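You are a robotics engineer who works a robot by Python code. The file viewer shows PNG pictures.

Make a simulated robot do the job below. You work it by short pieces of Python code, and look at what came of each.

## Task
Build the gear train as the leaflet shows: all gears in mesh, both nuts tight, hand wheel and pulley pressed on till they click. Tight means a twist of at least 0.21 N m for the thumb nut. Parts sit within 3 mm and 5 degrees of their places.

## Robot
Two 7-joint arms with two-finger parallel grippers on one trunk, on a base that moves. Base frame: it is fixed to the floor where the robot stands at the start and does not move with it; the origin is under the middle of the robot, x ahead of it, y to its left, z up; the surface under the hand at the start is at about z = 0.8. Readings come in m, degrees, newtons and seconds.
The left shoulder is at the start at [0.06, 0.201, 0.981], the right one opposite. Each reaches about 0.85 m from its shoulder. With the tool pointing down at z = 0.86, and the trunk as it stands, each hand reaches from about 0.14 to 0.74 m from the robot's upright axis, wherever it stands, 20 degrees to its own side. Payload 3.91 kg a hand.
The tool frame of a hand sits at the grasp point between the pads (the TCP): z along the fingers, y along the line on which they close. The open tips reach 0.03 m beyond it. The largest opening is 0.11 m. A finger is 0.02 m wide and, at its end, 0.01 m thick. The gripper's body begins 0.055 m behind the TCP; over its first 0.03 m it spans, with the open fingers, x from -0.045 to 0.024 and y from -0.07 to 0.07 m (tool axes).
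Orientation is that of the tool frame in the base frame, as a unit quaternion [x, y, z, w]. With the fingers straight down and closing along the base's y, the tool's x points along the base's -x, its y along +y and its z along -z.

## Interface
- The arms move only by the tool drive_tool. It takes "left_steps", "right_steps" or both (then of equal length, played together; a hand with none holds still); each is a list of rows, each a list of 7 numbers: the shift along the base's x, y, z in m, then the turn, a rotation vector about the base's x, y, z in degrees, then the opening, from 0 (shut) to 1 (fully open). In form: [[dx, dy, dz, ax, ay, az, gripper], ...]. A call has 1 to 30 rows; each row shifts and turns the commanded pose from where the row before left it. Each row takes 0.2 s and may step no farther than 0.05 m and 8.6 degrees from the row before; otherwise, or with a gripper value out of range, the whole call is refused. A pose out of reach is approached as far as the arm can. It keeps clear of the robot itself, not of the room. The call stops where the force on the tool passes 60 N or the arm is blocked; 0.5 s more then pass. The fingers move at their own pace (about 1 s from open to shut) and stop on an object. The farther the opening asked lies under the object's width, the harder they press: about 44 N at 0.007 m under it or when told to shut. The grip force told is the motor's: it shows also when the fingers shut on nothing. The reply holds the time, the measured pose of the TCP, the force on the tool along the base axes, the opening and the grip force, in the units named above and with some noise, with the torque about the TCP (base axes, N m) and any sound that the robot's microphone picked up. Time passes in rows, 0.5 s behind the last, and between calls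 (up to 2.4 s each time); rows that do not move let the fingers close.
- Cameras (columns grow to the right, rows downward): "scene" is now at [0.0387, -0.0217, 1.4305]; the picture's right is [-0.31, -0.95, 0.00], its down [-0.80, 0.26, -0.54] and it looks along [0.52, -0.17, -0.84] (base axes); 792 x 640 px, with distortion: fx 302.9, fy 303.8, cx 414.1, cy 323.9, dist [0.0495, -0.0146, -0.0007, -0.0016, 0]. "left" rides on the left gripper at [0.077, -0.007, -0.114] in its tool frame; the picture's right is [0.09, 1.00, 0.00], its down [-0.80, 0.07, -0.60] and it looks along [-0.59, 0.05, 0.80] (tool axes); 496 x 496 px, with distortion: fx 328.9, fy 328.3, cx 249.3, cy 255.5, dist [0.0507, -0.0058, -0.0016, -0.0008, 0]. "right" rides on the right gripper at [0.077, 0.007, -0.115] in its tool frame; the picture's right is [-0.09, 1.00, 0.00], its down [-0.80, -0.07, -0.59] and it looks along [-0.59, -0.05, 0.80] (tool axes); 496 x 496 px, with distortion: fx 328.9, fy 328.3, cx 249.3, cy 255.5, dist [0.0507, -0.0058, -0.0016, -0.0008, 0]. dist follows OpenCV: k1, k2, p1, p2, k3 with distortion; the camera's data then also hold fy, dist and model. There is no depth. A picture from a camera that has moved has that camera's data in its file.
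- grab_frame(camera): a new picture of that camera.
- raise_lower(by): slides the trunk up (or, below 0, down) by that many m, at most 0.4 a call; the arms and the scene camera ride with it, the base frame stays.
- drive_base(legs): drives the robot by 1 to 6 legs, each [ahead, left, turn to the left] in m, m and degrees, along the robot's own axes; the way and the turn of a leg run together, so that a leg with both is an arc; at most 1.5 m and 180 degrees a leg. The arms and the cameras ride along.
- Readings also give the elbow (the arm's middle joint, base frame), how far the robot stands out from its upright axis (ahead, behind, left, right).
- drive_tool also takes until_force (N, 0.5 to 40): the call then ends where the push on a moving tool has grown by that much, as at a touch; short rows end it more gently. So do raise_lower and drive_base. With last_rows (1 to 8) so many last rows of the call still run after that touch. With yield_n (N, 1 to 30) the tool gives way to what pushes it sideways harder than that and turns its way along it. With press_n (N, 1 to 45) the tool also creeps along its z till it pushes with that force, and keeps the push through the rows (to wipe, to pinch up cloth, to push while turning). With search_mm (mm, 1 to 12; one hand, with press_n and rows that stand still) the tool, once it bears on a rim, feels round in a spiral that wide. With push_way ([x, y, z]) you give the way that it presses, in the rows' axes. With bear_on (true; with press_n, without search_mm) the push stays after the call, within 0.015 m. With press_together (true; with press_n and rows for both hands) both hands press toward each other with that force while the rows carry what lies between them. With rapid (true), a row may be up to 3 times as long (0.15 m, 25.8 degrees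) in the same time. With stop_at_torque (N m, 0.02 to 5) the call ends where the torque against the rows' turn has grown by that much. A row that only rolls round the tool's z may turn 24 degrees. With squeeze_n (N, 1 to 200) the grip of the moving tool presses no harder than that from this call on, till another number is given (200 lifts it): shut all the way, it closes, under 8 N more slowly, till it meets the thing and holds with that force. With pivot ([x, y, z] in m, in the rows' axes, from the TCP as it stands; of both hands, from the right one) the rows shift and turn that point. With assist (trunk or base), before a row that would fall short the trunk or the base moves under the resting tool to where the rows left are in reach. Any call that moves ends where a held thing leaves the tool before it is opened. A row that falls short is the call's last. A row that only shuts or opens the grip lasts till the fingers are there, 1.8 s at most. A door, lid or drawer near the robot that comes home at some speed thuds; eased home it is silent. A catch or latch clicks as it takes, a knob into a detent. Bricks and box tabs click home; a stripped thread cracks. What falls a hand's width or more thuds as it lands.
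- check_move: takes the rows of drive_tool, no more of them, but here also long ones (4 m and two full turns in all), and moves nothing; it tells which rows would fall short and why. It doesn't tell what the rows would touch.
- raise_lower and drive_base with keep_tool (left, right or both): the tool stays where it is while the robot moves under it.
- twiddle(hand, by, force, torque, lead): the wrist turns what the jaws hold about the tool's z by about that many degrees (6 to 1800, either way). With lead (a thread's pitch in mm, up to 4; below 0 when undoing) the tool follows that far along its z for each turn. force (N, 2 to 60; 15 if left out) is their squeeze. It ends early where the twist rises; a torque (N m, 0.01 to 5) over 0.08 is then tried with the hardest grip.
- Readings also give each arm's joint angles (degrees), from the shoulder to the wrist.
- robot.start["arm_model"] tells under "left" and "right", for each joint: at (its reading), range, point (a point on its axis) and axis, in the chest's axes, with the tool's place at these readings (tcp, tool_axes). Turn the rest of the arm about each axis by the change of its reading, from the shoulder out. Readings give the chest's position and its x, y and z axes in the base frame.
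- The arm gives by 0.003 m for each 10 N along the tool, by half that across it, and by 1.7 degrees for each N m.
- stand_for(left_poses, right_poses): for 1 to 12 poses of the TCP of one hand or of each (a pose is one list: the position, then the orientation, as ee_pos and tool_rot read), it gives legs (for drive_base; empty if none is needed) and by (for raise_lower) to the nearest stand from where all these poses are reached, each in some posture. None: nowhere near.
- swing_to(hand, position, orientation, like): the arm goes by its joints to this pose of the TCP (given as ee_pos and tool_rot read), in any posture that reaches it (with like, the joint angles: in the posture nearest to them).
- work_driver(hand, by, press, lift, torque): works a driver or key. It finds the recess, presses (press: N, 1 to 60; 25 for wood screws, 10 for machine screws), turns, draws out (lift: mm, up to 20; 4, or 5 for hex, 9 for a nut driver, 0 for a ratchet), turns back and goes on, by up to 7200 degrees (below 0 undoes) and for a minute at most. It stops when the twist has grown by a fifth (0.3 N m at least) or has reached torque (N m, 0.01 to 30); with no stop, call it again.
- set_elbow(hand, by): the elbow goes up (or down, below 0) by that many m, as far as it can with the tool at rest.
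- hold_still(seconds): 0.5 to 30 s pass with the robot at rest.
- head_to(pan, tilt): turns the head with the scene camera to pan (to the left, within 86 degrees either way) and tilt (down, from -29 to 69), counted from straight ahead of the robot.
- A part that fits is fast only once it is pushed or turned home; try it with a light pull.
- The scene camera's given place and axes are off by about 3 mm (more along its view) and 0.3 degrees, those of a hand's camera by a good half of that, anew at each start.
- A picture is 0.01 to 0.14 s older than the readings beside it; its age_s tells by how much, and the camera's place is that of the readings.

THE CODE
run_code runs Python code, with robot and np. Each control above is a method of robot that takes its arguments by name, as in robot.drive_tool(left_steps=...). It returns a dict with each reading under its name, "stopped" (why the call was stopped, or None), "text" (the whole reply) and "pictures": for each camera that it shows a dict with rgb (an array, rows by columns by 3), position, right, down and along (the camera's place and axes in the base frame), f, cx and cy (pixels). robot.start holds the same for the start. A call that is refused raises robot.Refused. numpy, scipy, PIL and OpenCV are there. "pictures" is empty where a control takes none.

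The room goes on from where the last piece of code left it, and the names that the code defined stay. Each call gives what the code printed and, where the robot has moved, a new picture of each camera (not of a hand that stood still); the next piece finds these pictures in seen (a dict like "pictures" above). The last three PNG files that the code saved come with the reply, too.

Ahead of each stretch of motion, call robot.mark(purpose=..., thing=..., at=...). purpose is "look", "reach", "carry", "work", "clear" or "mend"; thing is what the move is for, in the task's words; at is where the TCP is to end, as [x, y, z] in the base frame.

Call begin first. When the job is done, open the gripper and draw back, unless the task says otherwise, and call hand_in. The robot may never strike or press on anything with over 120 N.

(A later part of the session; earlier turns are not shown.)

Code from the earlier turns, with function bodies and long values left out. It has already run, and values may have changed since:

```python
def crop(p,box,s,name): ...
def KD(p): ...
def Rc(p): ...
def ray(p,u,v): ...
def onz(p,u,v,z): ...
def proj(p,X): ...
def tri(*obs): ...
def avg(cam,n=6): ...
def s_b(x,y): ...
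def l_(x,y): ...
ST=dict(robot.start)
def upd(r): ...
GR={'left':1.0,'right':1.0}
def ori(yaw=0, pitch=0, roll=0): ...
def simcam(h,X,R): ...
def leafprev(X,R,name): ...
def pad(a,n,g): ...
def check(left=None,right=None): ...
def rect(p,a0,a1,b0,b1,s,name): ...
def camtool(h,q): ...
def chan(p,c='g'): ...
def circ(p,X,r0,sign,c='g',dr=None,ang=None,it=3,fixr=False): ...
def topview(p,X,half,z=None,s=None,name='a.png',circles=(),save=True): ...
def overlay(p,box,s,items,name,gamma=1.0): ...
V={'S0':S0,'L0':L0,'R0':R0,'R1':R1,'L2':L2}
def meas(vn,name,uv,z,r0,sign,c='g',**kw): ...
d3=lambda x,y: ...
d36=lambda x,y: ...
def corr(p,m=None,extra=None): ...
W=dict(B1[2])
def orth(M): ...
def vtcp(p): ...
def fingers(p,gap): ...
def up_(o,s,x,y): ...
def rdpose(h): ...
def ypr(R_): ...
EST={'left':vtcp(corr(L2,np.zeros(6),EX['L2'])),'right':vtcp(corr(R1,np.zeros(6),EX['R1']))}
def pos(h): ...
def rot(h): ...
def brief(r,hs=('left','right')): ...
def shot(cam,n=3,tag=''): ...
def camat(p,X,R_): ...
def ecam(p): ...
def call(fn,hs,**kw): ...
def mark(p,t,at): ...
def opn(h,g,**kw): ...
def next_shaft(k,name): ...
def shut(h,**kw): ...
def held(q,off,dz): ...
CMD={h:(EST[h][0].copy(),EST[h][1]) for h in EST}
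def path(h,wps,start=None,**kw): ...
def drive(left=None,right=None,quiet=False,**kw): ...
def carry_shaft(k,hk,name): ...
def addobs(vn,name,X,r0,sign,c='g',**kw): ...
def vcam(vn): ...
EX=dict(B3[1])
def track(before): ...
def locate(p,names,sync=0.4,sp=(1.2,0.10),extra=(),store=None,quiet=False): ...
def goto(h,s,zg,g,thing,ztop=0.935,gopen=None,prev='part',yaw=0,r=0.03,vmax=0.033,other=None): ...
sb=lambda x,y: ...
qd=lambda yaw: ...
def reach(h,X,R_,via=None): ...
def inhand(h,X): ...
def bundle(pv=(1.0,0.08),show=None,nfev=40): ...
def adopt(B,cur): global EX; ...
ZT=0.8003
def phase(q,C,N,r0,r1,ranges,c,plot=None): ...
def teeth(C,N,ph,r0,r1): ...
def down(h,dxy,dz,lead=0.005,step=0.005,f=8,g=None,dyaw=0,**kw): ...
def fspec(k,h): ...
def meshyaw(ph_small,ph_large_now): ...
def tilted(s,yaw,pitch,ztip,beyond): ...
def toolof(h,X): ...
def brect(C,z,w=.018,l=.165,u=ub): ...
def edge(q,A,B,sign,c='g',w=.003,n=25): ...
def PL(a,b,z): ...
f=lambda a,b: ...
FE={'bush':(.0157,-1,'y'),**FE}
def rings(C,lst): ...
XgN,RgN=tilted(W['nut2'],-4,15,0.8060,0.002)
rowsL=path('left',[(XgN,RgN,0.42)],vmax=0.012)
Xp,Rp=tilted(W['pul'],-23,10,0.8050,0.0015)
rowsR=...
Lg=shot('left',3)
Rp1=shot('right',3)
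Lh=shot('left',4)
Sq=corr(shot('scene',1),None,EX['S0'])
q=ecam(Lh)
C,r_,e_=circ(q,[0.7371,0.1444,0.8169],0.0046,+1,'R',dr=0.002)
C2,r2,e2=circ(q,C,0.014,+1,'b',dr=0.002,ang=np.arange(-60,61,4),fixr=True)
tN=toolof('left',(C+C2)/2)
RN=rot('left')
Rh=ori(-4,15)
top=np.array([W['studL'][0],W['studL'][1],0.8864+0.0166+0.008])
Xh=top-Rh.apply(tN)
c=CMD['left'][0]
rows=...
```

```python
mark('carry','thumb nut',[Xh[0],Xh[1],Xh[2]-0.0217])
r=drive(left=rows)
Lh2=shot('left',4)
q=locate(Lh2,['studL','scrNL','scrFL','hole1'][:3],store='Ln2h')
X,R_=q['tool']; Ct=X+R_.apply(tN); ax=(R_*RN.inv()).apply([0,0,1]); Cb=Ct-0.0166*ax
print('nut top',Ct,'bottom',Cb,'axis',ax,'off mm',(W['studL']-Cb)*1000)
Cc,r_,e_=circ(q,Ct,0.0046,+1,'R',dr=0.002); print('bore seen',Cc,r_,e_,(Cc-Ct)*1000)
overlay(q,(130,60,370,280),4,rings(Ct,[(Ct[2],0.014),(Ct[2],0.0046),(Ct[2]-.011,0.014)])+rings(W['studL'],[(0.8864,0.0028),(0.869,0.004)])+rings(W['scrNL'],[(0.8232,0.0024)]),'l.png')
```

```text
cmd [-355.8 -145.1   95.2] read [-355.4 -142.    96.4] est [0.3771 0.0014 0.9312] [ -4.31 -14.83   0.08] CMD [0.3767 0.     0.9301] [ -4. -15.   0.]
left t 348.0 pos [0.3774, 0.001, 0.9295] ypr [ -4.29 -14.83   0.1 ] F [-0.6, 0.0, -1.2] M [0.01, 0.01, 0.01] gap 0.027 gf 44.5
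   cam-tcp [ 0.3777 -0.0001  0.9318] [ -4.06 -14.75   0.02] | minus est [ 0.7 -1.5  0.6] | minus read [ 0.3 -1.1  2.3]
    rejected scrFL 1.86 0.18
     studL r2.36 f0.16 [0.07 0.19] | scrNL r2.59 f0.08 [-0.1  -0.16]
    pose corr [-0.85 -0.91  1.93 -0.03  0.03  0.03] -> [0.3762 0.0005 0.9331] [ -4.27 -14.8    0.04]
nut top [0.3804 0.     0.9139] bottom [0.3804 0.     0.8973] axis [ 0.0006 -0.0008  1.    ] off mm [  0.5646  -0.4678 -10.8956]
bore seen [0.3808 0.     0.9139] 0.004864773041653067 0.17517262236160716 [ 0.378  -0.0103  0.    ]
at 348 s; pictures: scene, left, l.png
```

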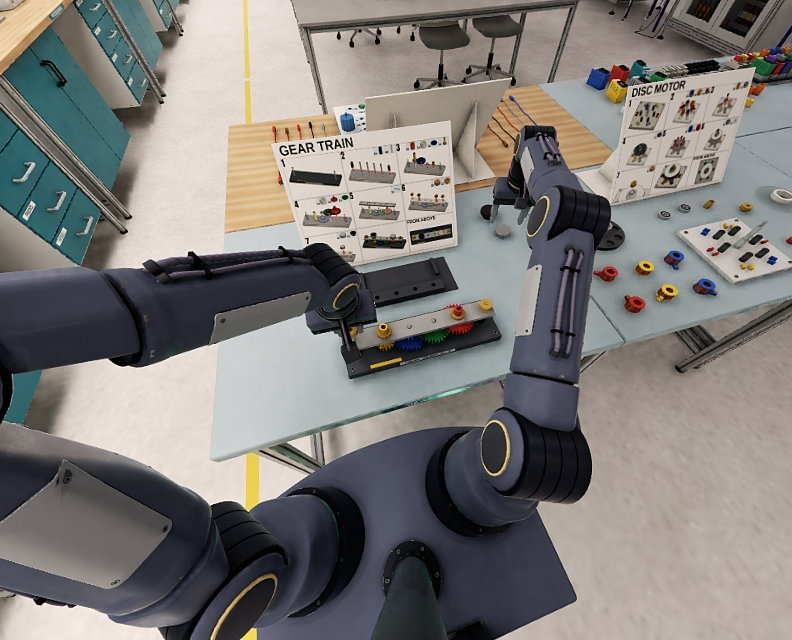

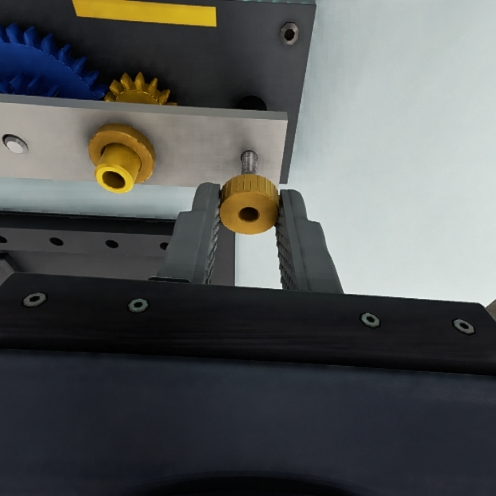

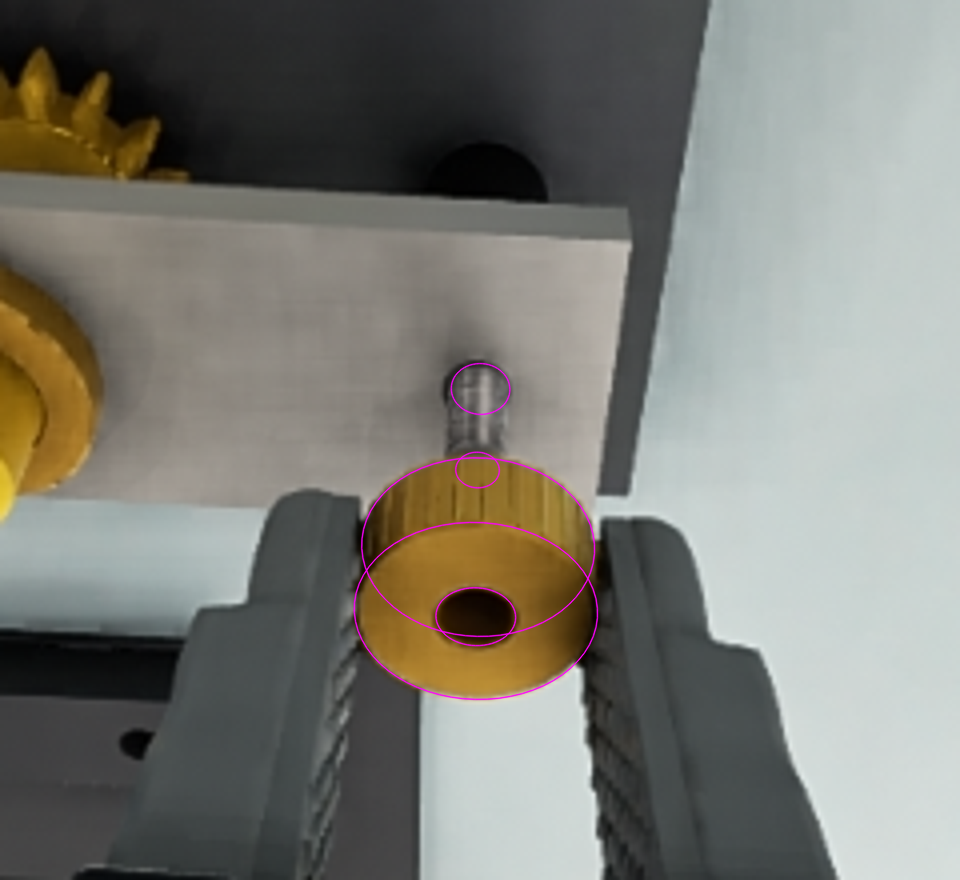

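```python
print({k:np.round(W[k],4) for k in ['studL','shp2','hole1']}, PL(.15,0,0.869), PL(.084375,0,0.894))
q=locate(Lh2,['scrNL','shp2'],sync=None)
Hf,rf,ef=circ(q,[0.381,-0.0004,0.869],0.0044,+1,'g',dr=0.0015,ang=np.arange(90,271,5)); print('foot',Hf,rf,ef)
Hb,rb,eb=circ(q,[0.3791,-0.0661,0.894],0.0052,+1,'G',dr=0.0015); print('hub bore',Hb,rb,eb)
Hu,ru,eu=circ(q,[0.3791,-0.0661,0.877],0.0157,-1,'y',dr=0.002,ang=np.r_[np.arange(50,110,4),np.arange(250,300,4)]); print('bush',Hu,ru,eu)
X,R_=q['tool']; Ct=X+R_.apply(tN); Cb=Ct-0.0166*ax; print(Ct,Cb)
overlay(q,(0,0,330,260),3,rings(Ct,[(Ct[2],0.014),(Ct[2],0.0046)])+rings(W['studL'],[(0.8864,0.0028),(0.869,0.0044)])+rings(W['scrNL'],[(0.8232,0.0024)])+rings(W['hole1'],[(0.894,0.009),(0.877,0.0157)])+rings(W['shp2'],[(0.8695,0.005)]),'l.png')
overlay(q,(220,135,280,195),14,rings(W['studL'],[(0.8864,0.0028),(0.869,0.0044),(0.878,0.004)]),'l2.png')
```

```text
{'studL': array([ 0.381 , -0.0004,  0.8864]), 'shp2': array([ 0.3773, -0.1224,  0.8695]), 'hole1': array([ 0.3791, -0.0661,  0.8205])} [ 0.381  -0.0005  0.869 ] [ 0.3789 -0.0661  0.894 ]
     scrNL r2.57 f0.08 [-0.06 -0.1 ] | shp2 r4.86 f0.14 [0.03 0.1 ]
    pose corr [-0.29 -0.75  0.06 -0.04  0.02  0.07] -> [0.3768 0.0006 0.9312] [ -4.23 -14.82   0.03]
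foot [ 0.3805 -0.0007  0.869 ] 0.004661201308982897 0.051322660016981235
hub bore [ 0.378  -0.0658  0.894 ] 0.005044126647166325 0.08922029068177387
bush [ 0.3779 -0.0663  0.877 ] 0.015949268837014904 0.19498635002242626
[0.381  0.0002 0.9121] [0.381  0.0002 0.8955]
at 348 s; pictures: l.png, l2.png
```

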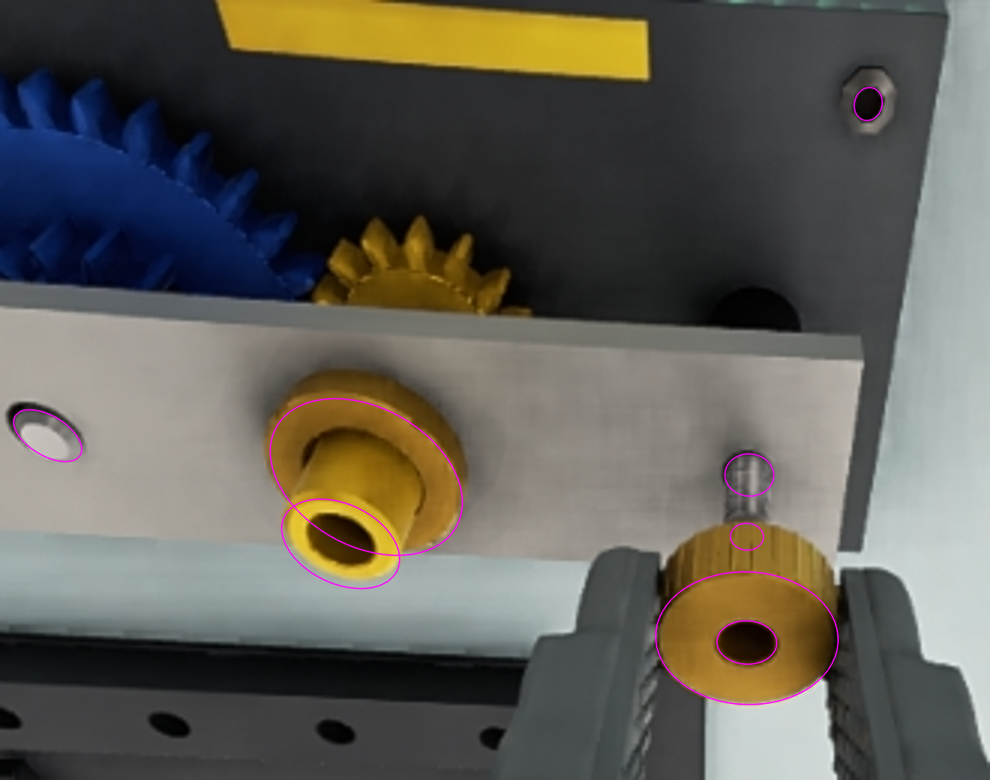

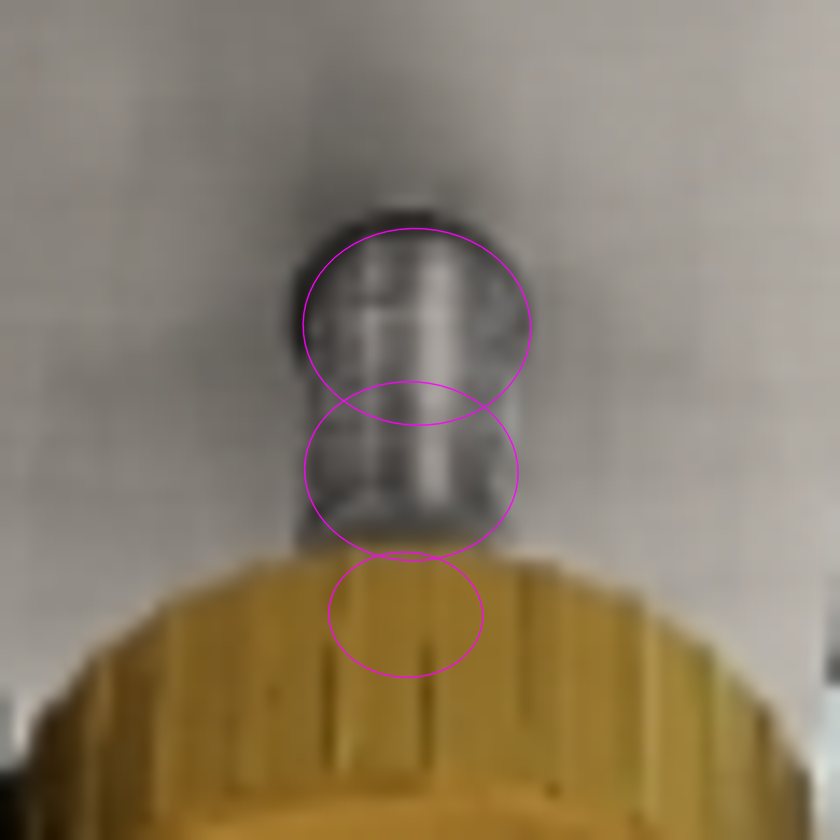

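```python
EST['left']=Lh2['est']
z0=pos('left')[2]
r=down('left',(-0.0003,-0.0006),0.0255,lead=0.006,step=0.004,f=4)
Lh3=shot('left',4)
q=locate(Lh3,['scrNL','shp2'],store='Ln2d')
X,R_=q['tool']; Ct=X+R_.apply(tN); Cb=Ct-0.0166*ax; print('nut top',Ct,'bottom',Cb)
Cc,r_,e_=circ(q,Ct,0.0046,+1,'R',dr=0.002); print('bore seen',Cc,r_,e_,(Cc-Ct)*1000)
overlay(q,(130,60,370,280),4,rings(Ct,[(Ct[2],0.014),(Ct[2],0.0046),(Ct[2]-.011,0.014)])+rings(W['studL'],[(0.8864,0.0028),(0.869,0.004)]),'l.png')
```

```text
cmd [ -0.3  -0.6 -25.5] read [  1.6  -2.2 -23.2] est [ 0.3785 -0.0015  0.9079] [ -4.24 -14.82   0.05] CMD [ 0.3762 -0.0004  0.9079] [ -4.05 -14.96   0.01]
STOPPED: stopped in row 7 (left hand): the force on the tool changed by as much as was asked; the commanded pose now lies on the row's line, as far along as the tool got
left t 350.1 pos [0.379, -0.0012, 0.9063] ypr [ -4.29 -14.83   0.1 ] F [-0.1, 1.8, -0.3] M [0.01, -0.02, 0.0] gap 0.027 gf 43.7
  | stopped in row 7 (left hand): the force on the tool changed by as much as was asked; the commanded pose now lies on the row's line, as far along as the tool got
   cam-tcp [0.3774 0.     0.9076] [ -4.21 -14.78   0.18] | minus est [-1.1  1.5 -0.3] | minus read [-1.6  1.2  1.3]
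     scrNL r2.56 f0.05 [ 0.03 -0.02]
    pose corr [-1.13  1.31 -0.26  0.01  0.01 -0.  ] -> [ 0.3773 -0.0001  0.9077] [ -4.25 -14.81   0.06]
nut top [ 0.3815 -0.0006  0.8885] bottom [ 0.3815 -0.0006  0.8719]
bore seen [ 0.3819 -0.0006  0.8885] 0.004910470055046108 0.18901003715129616 [ 0.3686 -0.0307  0.    ]
at 350 s; pictures: scene, left, l.png
```

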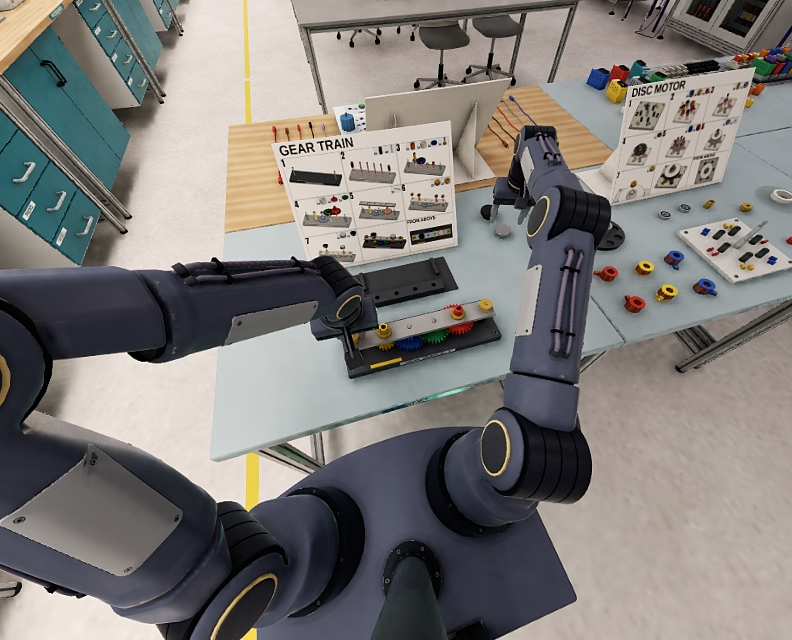

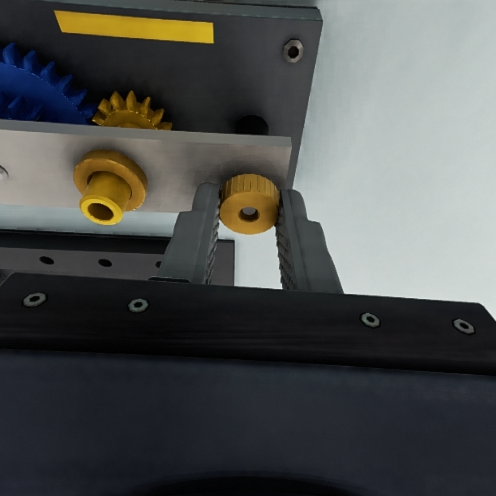

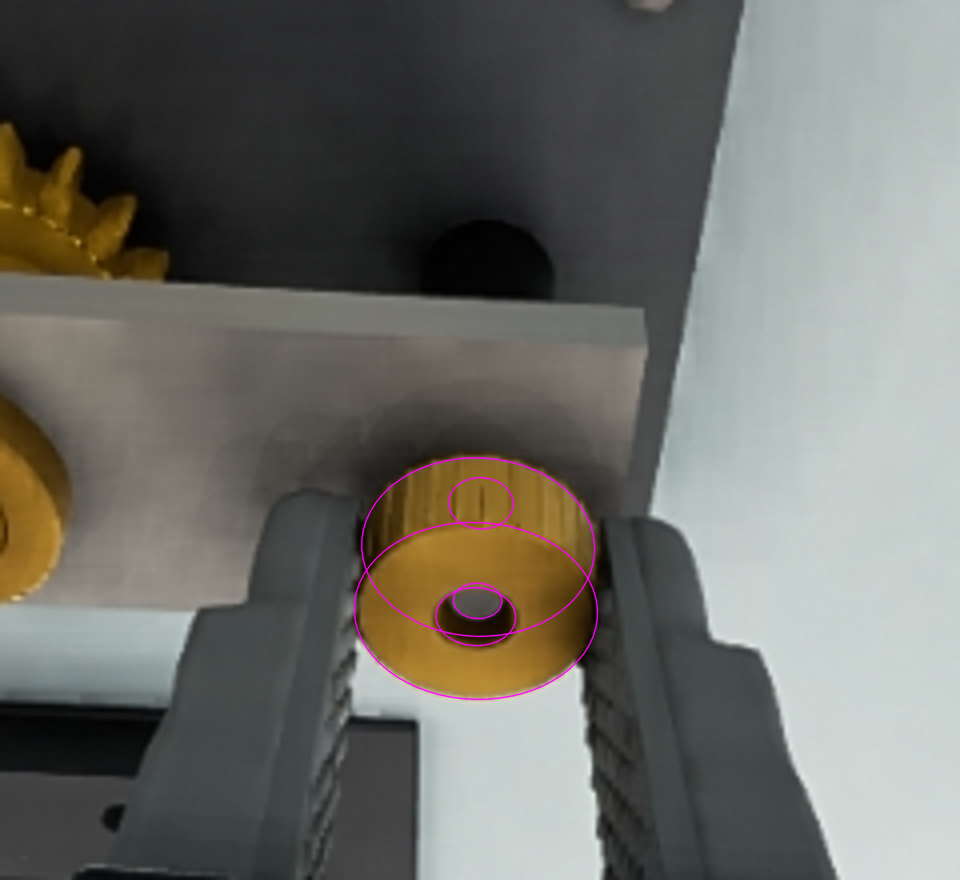

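```python
Xt=np.array([0.3812,-0.0005,0.9090])
mark('work','thumb nut',Xt)
CMD['left']=(EST['left'][0].copy(),CMD['left'][1])
opn('left',0.37,quiet=True)
rows=path('left',[(Xt,ori(0,0),0.37)],vmax=0.02)
print(np.round(np.array(rows),4))
r=drive(left=rows)
Lh4=shot('left',4)
q=locate(Lh4,['scrNL','scrFL','shp2'],store='Ln2v',sync=1.0)
Cc,r_,e_=circ(q,[0.381,-0.0004,0.889],0.0046,+1,'R',dr=0.002); print('bore seen',Cc,r_,e_,toolof('left',Cc)*1000)
Cr,r_,e_=circ(q,[0.381,-0.0004,0.889],0.014,-1,'y',dr=0.002,ang=np.arange(-70,71,4)); print('rim seen',Cr,r_,e_,toolof('left',Cr)*1000)
overlay(q,(130,60,370,280),4,rings(Cc,[(Cc[2],0.014),(Cc[2],0.0046),(Cc[2]-.011,0.014)])+rings(W['studL'],[(0.8864,0.0028)]),'l.png')
```

```text
[[ 0.0006 -0.0001  0.0002  0.0758  2.1947  0.5982  0.37  ]
 [ 0.001  -0.0001  0.0003  0.1289  3.731   1.0169  0.37  ]
 [ 0.0011 -0.0001  0.0004  0.1516  4.3894  1.1963  0.37  ]
 [ 0.0008 -0.0001  0.0003  0.1061  3.0726  0.8374  0.37  ]
 [ 0.0004 -0.      0.0001  0.0531  1.5363  0.4187  0.37  ]]
   cmd [ 3.9 -0.4  1.3] read [2.1 0.  1.3] est [ 0.3792 -0.0013  0.9093] [-0.2   0.01 -0.02] CMD [ 0.3812 -0.0005  0.909 ] [0. 0. 0.]
left t 352.2 pos [0.3804, -0.0021, 0.9079] ypr [-0.23  0.    0.  ] F [0.1, 0.2, 0.6] M [0.01, -0.02, -0.01] gap 0.0409 gf 0.0
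   cam-tcp [ 0.3815 -0.0001  0.9087] [-0.14 -0.08  0.02] | minus est [ 2.3  1.2 -0.5] | minus read [1.1 2.  0.8]
     scrNL r2.57 f0.05 [0.33 0.04] | scrFL r2.26 f0.27 [-0.5  0. ]
    pose corr [ 1.04 -0.15  0.72  0.   -0.   -0.1 ] -> [ 0.3802 -0.0015  0.91  ] [-0.3   0.01 -0.02]
bore seen [ 0.3816 -0.0009  0.889 ] 0.00479821553546779 0.23308703481625084 [-1.3406  0.6403 20.9719]
rim seen [ 0.3811 -0.0009  0.889 ] 0.014113116198034589 0.07800520747217017 [-0.9235  0.5676 20.972 ]
at 352 s; pictures: scene, left, l.png
```

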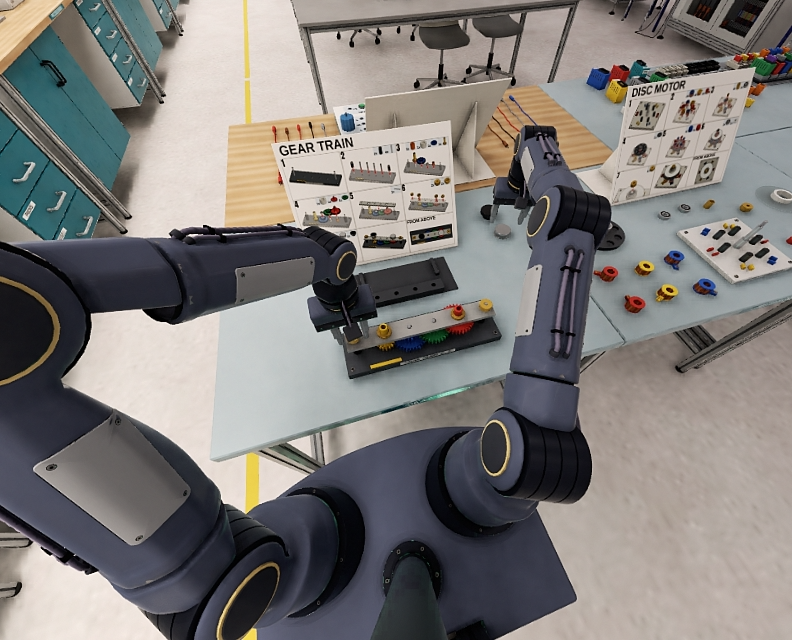

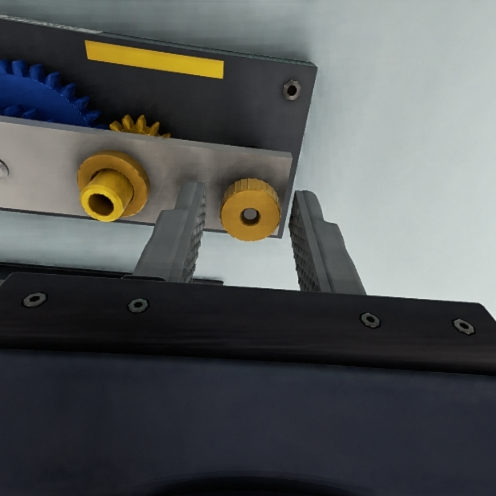

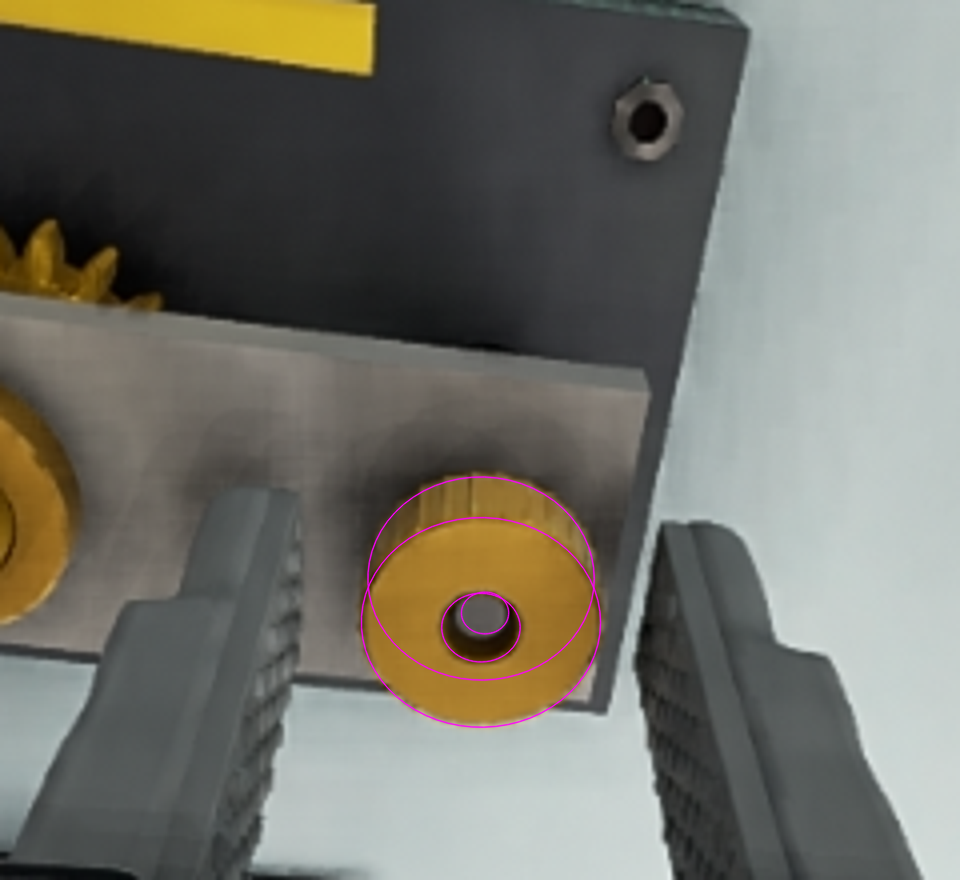

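```python
r=drive(left=[[0.0009,0.0007,-0.001,0,0,0,0.31]])
r=call(robot.twiddle,['left'],hand='left',by=1800,force=15,torque=0.3,lead=1.25)
CMD['left']=(pos('left').copy(),rot('left')); GR['left']=ST['left_finger_gap']/0.11
print(r['text'])
Lh5=shot('left',3); crop(Lh5,(130,60,370,280),4,'l.png')
```

```text
cmd [ 0.9  0.7 -1. ] read [ 1.1  1.5 -2.3] est [ 0.3813 -0.      0.9077] [-0.3   0.01 -0.02] CMD [ 0.3811 -0.0008  0.909 ] [-0.15  0.01 -0.01]
left t 352.9 pos [0.3815, -0.0006, 0.9056] ypr [-0.23  0.    0.  ] F [-0.1, -0.2, -0.2] M [-0.02, 0.0, 0.03] gap 0.0339 gf 0.0
left t 414.7 pos [0.3797, 0.0001, 0.9033] ypr [118.51   0.    -0.67] F [0.09, 0.05, -0.83] M [-0.01, -0.02, -0.03] gap 0.0425 gf 0.0
  | fingers rolled: 1140.0
  | strokes: 7
time: 414.7
left_ee_pos: [0.3797, 0.0001, 0.9033]
left_tool_rot: [0.859, -0.511, 0.003, -0.005]
left_force: [-0.4, 0.0, -0.3]
left_mean force: [0.09, 0.05, -0.83]
left_moment: [-0.01, -0.02, -0.03]
left_finger_gap: 0.0425
left_grip_force: 0.0
left_joint angles: [-3.5, 41.5, 45.1, 105.0, -46.9, 68.6, -169.7]
left_elbow: [0.2848, 0.2779, 1.2235]
right_ee_pos: [0.6441, -0.4978, 0.8727]
right_tool_rot: [0.197, 0.976, -0.016, 0.086]
right_force: [0.1, -0.6, 0.7]
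right_mean force: [-0.2, 0.13, -0.2]
right_moment: [0.01, 0.0, -0.01]
right_finger_gap: 0.0674
right_grip_force: 0.0
right_joint angles: [20.8, 57.0, -7.6, 32.8, -11.7, 71.8, -1.0]
right_elbow: [0.3265, -0.3607, 1.1189]
trunk travel left (down, up): [-0.425, 0.165]
robot x, y, heading: [0.0012, 0.0001, 0.1]
stands out: [0.682, 0.287, 0.344, 0.555]
chest position: [0.0015, -0.0003, 0.9804]
chest axes: [[1.0, 0.0, -0.0024], [0.0, 1.0, 0.0009], [0.0024, -0.0009, 1.0]]
head pan, tilt: [-17.9, 57.0]
fingers rolled: 1140.0
strokes: 7
   cam-tcp [ 0.3793 -0.0013  0.9054] [118.5    0.    -0.54] | minus est [-0.2 -1.5  0.7] | minus read [-0.4 -1.4  2.1]
at 415 s; pictures: scene, left, l.png
```

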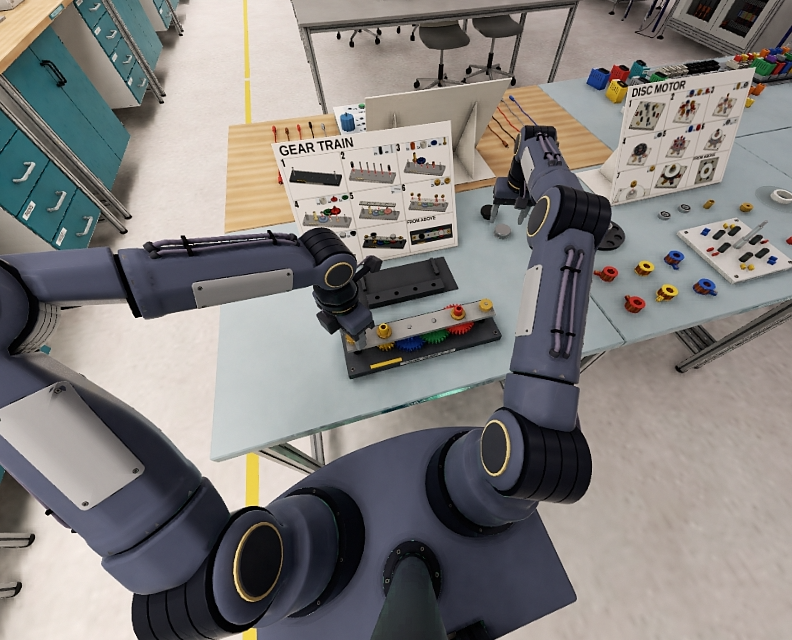

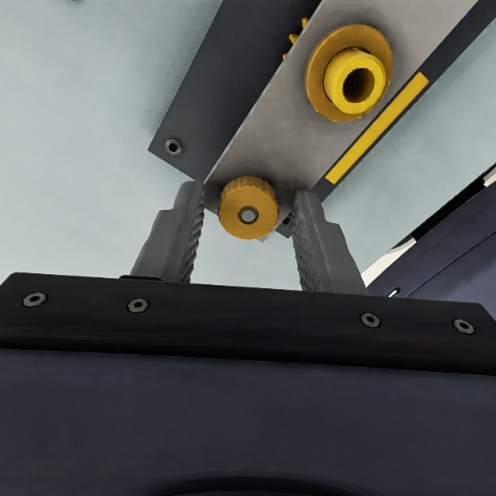

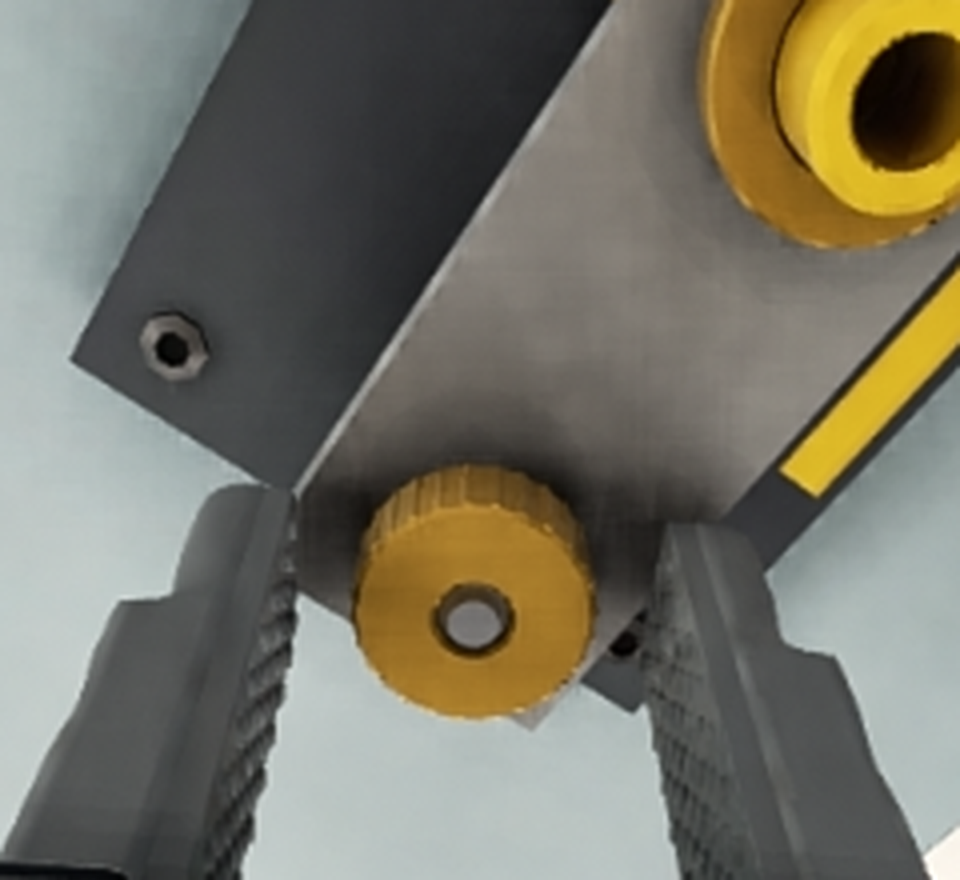

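```python
r=call(robot.twiddle,['left'],hand='left',by=720,force=15,torque=0.3,lead=1.25)
CMD['left']=(pos('left').copy(),rot('left')); GR['left']=ST['left_finger_gap']/0.11
print(r['left_joint angles'])
Lh6=shot('left',3); crop(Lh6,(130,60,370,280),4,'l.png')
```

```text
STOPPED: the twist at the wrist rose to the torque asked for
left t 450.7 pos [0.3805, -0.0014, 0.9032] ypr [164.26   0.44  -0.18] F [-0.49, -0.4, -0.48] M [-0.02, -0.02, -0.04] gap 0.0427 gf 0.0
  | fingers rolled: 310.0
  | strokes: 4
  | stopped: the twist at the wrist rose to the torque asked for
[-10.0, 38.0, 35.5, 104.9, -40.9, 64.3, -128.7]
   cam-tcp [ 0.3811 -0.001   0.9066] [164.36   0.55  -0.22] | minus est [0.9 0.2 2.1] | minus read [0.6 0.4 3.4]
at 451 s; pictures: scene, left, l.png
```

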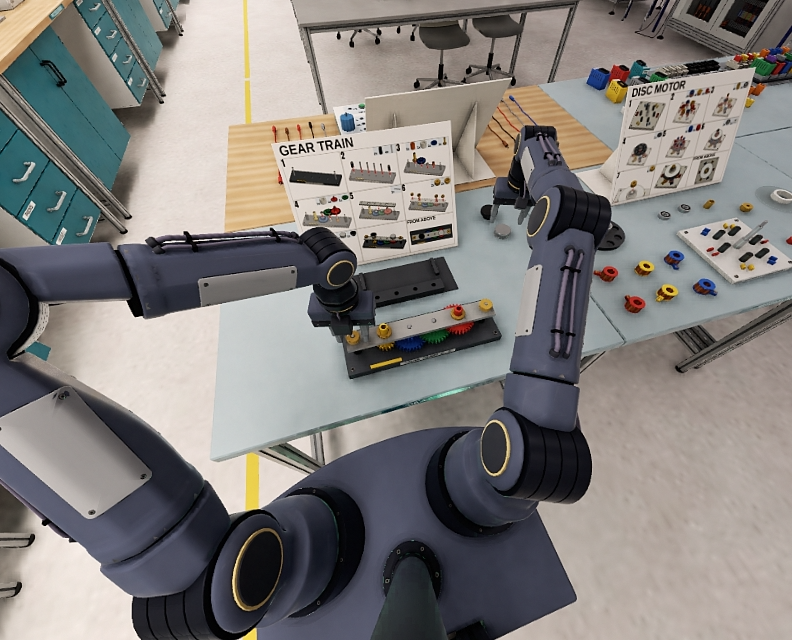

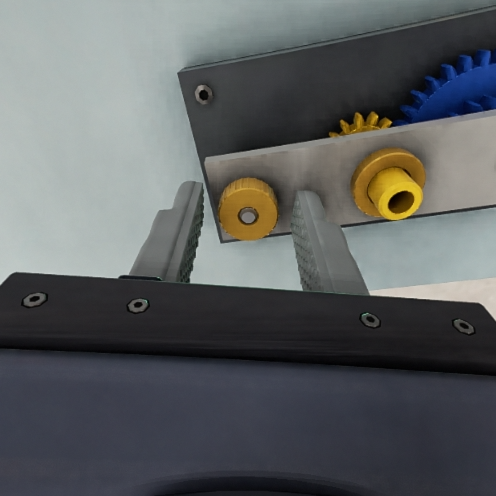

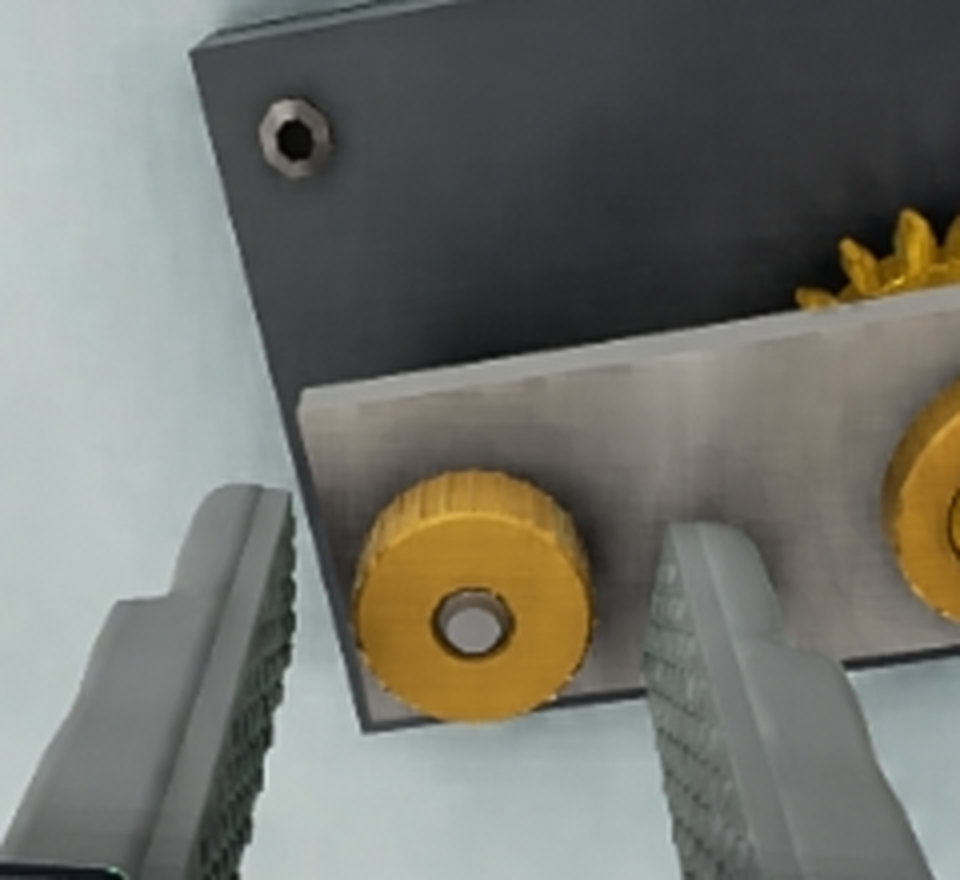

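```python
q=locate(Lh6,['scrFL','studL'],sync=None)
for z in (0.8850,0.8856,0.8865):
    Cr,r_,e_=circ(q,[0.381,-0.0004,z],0.014,-1,'y',dr=0.002,ang=np.arange(164-70,164+71,4),fixr=True); print(z,'rim',Cr,e_)
Rp2=shot('right',4); V['Rp2']=Rp2; q=ecam(Rp2)
Cp,rp,ep=circ(q,W['pul'],0.024,+1,'G',dr=0.004,ang=np.arange(-23-100,-23+101,4),it=4); print('pulley',Cp,rp,ep)
Cw,rw,ew=circ(q,W['whl'],0.0255,+1,'G',dr=0.005,ang=np.arange(-23-120,-23+1,4),it=4); print('wheel',Cw,rw,ew)
overlay(q,(180,100,370,310),5,rings(Cp,[(0.8168,rp),(0.8003,rp),(0.8135,rp),(0.8036,rp)])+rings(Cw,[(0.8253,rw),(0.815,rw)]),'r.png',gamma=0.7)
S=shot('scene',4); crop(S,(465,190,535,255),12,'s.png')
```

```text
scrFL r2.52 f0.05 [ 0.04 -0.12] | studL r3.00 f0.07 [-0.05  0.09]
    pose corr [ 1.01  0.39  0.82 -0.02 -0.02 -0.02] -> [ 0.3813 -0.0009  0.9054] [164.24   0.47  -0.17]
0.885 rim [ 0.3813 -0.0005  0.885 ] 0.09235293362391535
0.8856 rim [ 0.3817 -0.0006  0.8856] 0.10133943002958425
0.8865 rim [ 0.3823 -0.0007  0.8865] 0.1176404902012313
   cam-tcp [ 0.6439 -0.4978  0.8723] [-22.75 -10.11   0.06] | minus est [-0.6 -1.  -0.8] | minus read [-0.1  0.  -0.4]
pulley [ 0.6472 -0.4969  0.8168] 0.023674718692442975 0.389523242988161
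wheel [ 0.7286 -0.4877  0.8253] 0.028264082095459043 0.5338103585148817
at 451 s; pictures: r.png, s.png
```

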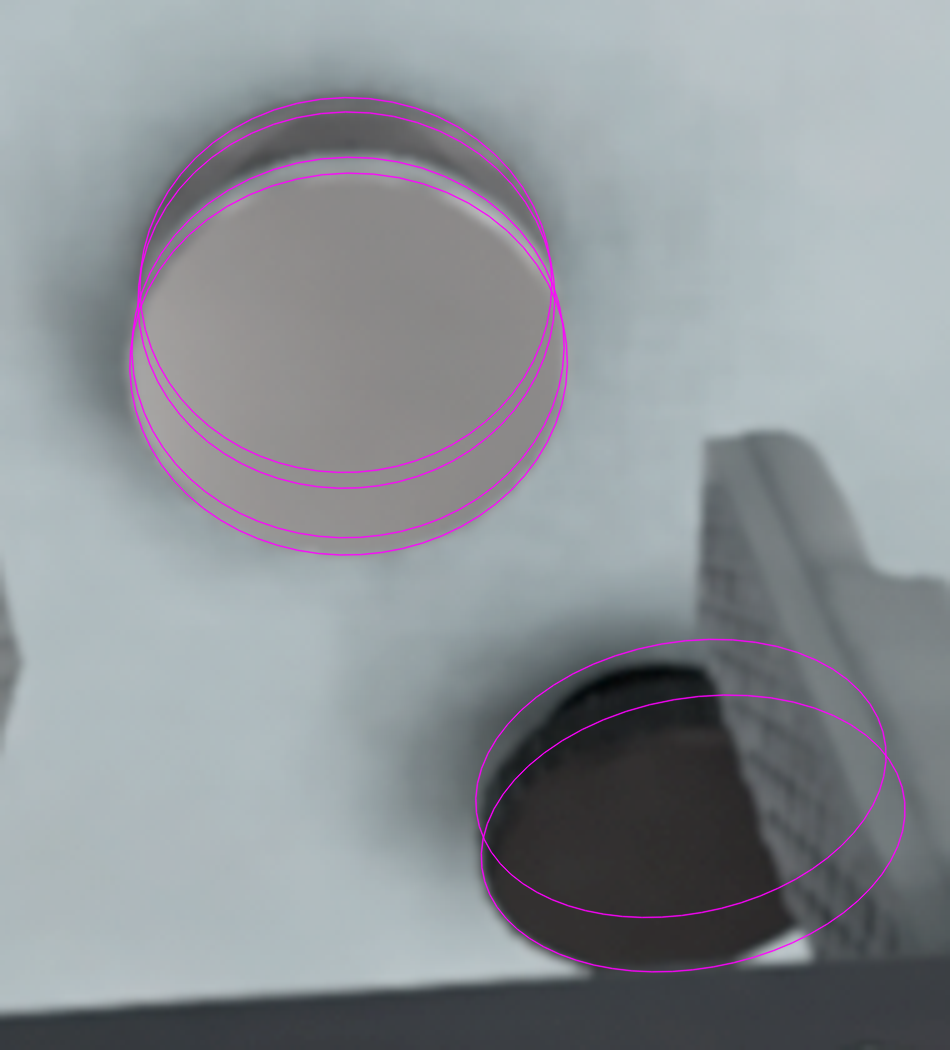

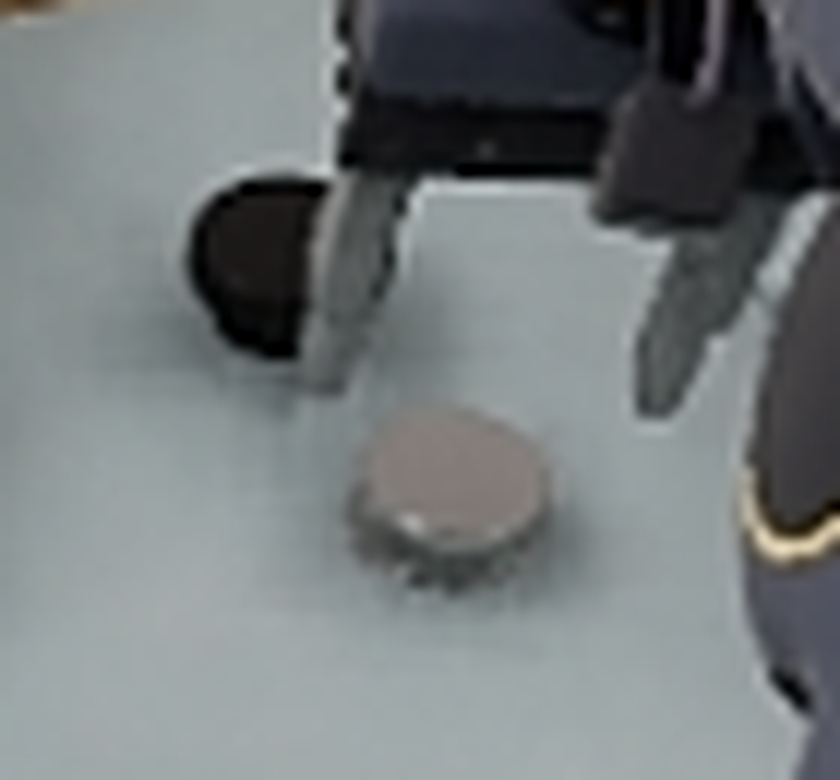

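```python
c=CMD['left'][0]; XL=np.array([0.37,0.20,0.98])
rowsL=path('left',[([c[0],c[1],0.955],None,GR['left']),(XL,None,0.6)],r=0.025,vmax=0.033)
check(left=rowsL)
W['pul']=np.array([0.6472,-0.4969,0.8168])
Xp,Rp=tilted(W['pul'],-23,10,0.8042,0.002)
d=Xp-pos('right'); print('need',d*1000)
mark('clear','thumb nut',XL)
r=drive(left=rowsL)
mark('reach','pulley',Xp)
r=down('right',(d[0],d[1]),-d[2],lead=0.01,step=0.005,f=6,g=0.56)
Rp3=shot('right',4); V['Rp3']=Rp3; q=ecam(Rp3)
Cp,rp,ep=circ(q,W['pul'],0.024,+1,'b',dr=0.003,ang=np.arange(-23-70,-23+71,4),it=4); print('pulley',Cp,rp,ep,toolof('right',Cp)*1000)
overlay(q,(130,100,370,310),4,rings(Cp,[(0.8168,rp),(0.8003,rp)]),'r.png',gamma=0.8)
```

```text
10 rows: every row is in reach
need [ -0.2165   1.1375 -39.3822]
   cmd [-10.3 201.3  75.4] read [ -9.4 202.6  75.5] est [0.3709 0.2013 0.98  ] [164.13   0.78  -0.22] CMD [0.37 0.2  0.98] [164.25   0.44  -0.18]
left t 453.1 pos [0.3711, 0.2012, 0.9787] ypr [164.13   0.78  -0.22] F [0.3, -0.6, -0.2] M [0.04, 0.0, 0.03] gap 0.0656 gf 0.0
   cmd [ -0.2   1.1 -39.4] read [ -0.1   2.4 -39.7] est [ 0.6444 -0.494   0.8337] [-22.81  -9.92   0.13] CMD [ 0.6444 -0.4942  0.8356] [-23. -10.   0.]
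right t 455.3 pos [0.6439, -0.495, 0.8333] ypr [-22.81  -9.92   0.13] F [0.1, -0.1, 0.5] M [-0.01, -0.01, 0.0] gap 0.0614 gf 0.0
   cam-tcp [ 0.6439 -0.4959  0.8347] [-22.83 -10.     0.16] | minus est [-0.5 -1.9  1. ] | minus read [ 0.  -0.9  1.4]
pulley [ 0.6474 -0.4963  0.8168] 0.023646131075226406 0.2958580200179592 [-0.6999 -1.0733 17.2979]
at 455 s; pictures: scene, right, left, r.png
```

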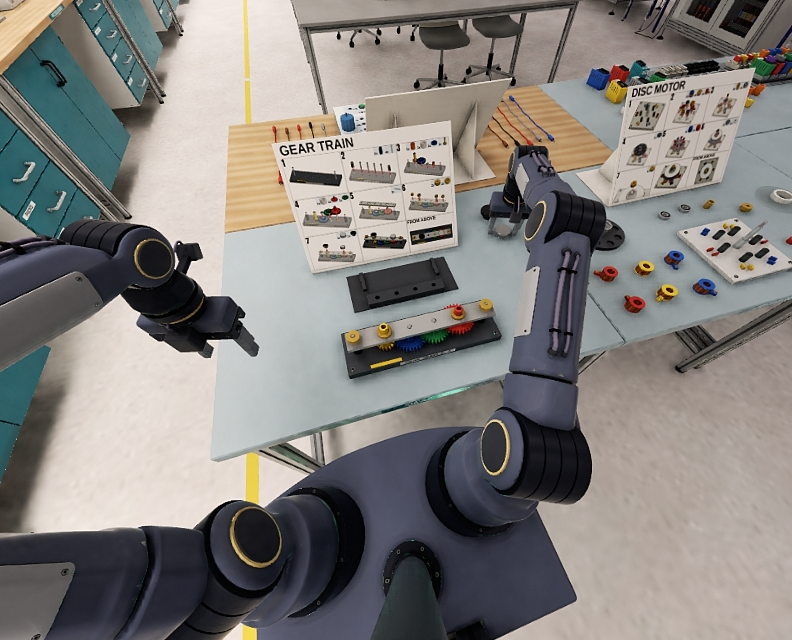

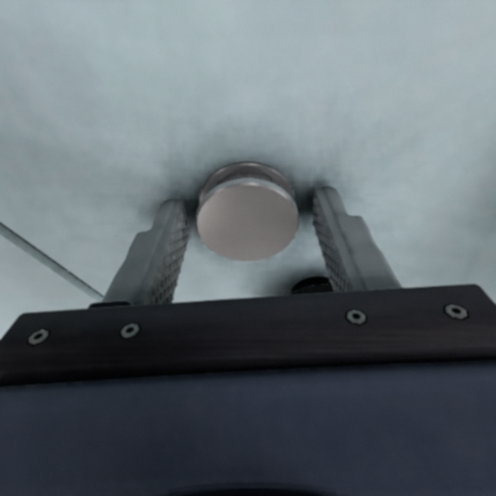

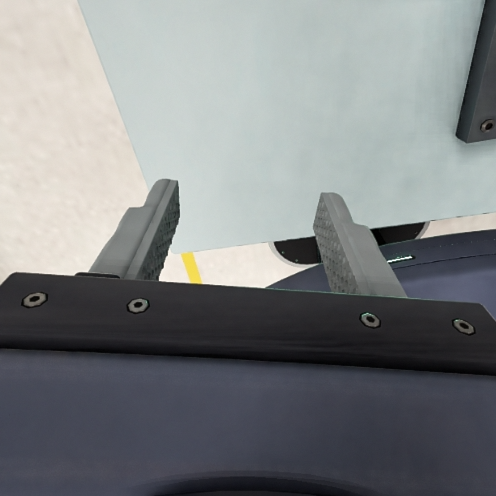

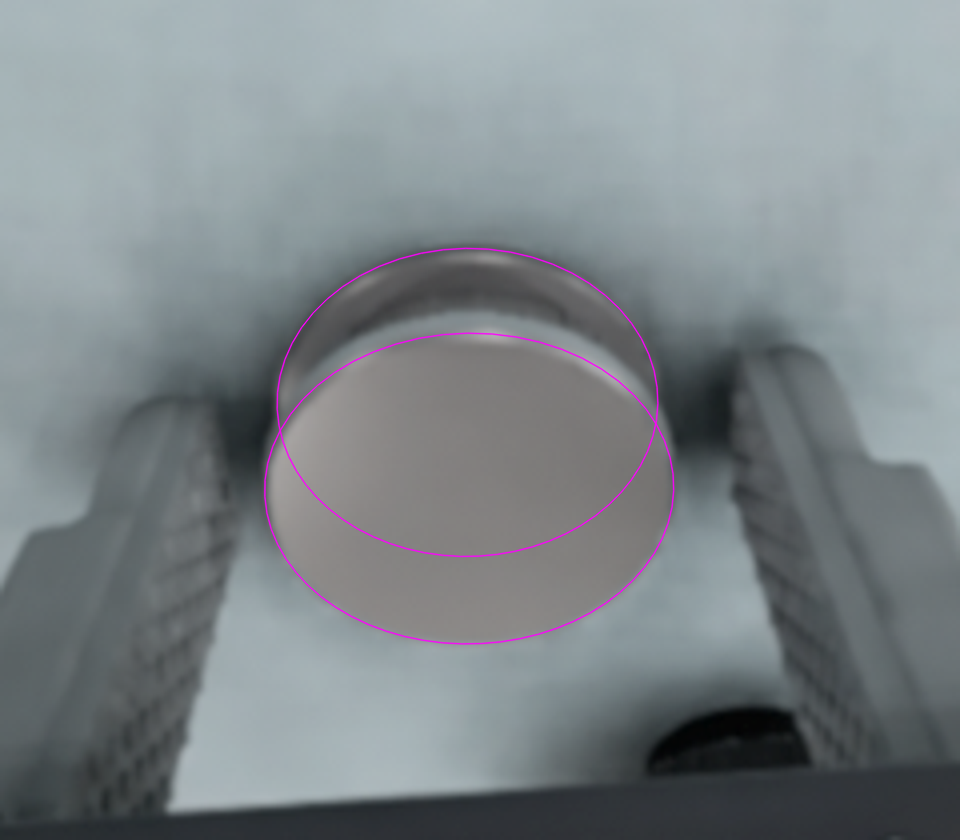

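```python
e0=EST['right']
shut('right')
Rp4=shot('right',5); Rp4['est']=e0; EST['right']=e0; V['Rp4']=Rp4; q=ecam(Rp4)
Cp,rp,ep=circ(q,W['pul'],0.024,+1,'b',dr=0.003,ang=np.arange(-23-60,-23+61,4),it=4); print('pulley',Cp,rp,ep,toolof('right',Cp)*1000)
Cp2,rp2,ep2=circ(q,Cp,0.0237,+1,'b',dr=0.002,ang=np.arange(-23-60,-23+61,4),it=4,fixr=True); print('pulley',Cp2,rp2,ep2,toolof('right',Cp2)*1000)
Cb,rb,eb=circ(q,[Cp[0],Cp[1],0.8006],0.0237,+1,'b',dr=0.002,ang=np.arange(157-50,157+51,4),it=4,fixr=True); print('bottom',Cb,rb,eb,toolof('right',Cb)*1000)
overlay(q,(170,140,330,280),6,rings(Cp2,[(0.8168,0.0237),(0.8006,0.0237)]),'r.png',gamma=0.8)
```

```text
right t 456.5 pos [0.6436, -0.4962, 0.8336] ypr [-22.83 -10.4    0.11] F [0.04, 0.13, 0.01] M [0.01, 0.02, 0.02] gap 0.0462 gf 43.8
   cam-tcp [ 0.6433 -0.4973  0.8327] [-22.76 -10.25   0.17] | minus est [-0.8 -2.1 -1.3] | minus read [-0.3 -1.1 -0.9]
pulley [ 0.6476 -0.4951  0.8168] 0.023805098070843037 0.2704803088100816 [-0.4067  0.2061 17.2495]
pulley [ 0.6478 -0.4952  0.8168] 0.0237 0.2225021295562115 [-0.6184  0.152  17.2864]
bottom [ 0.6478 -0.4954  0.8006] 0.0237 0.2642182005123861 [ 2.0278 -0.1059 33.269 ]
at 457 s; pictures: scene, right, r.png
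```

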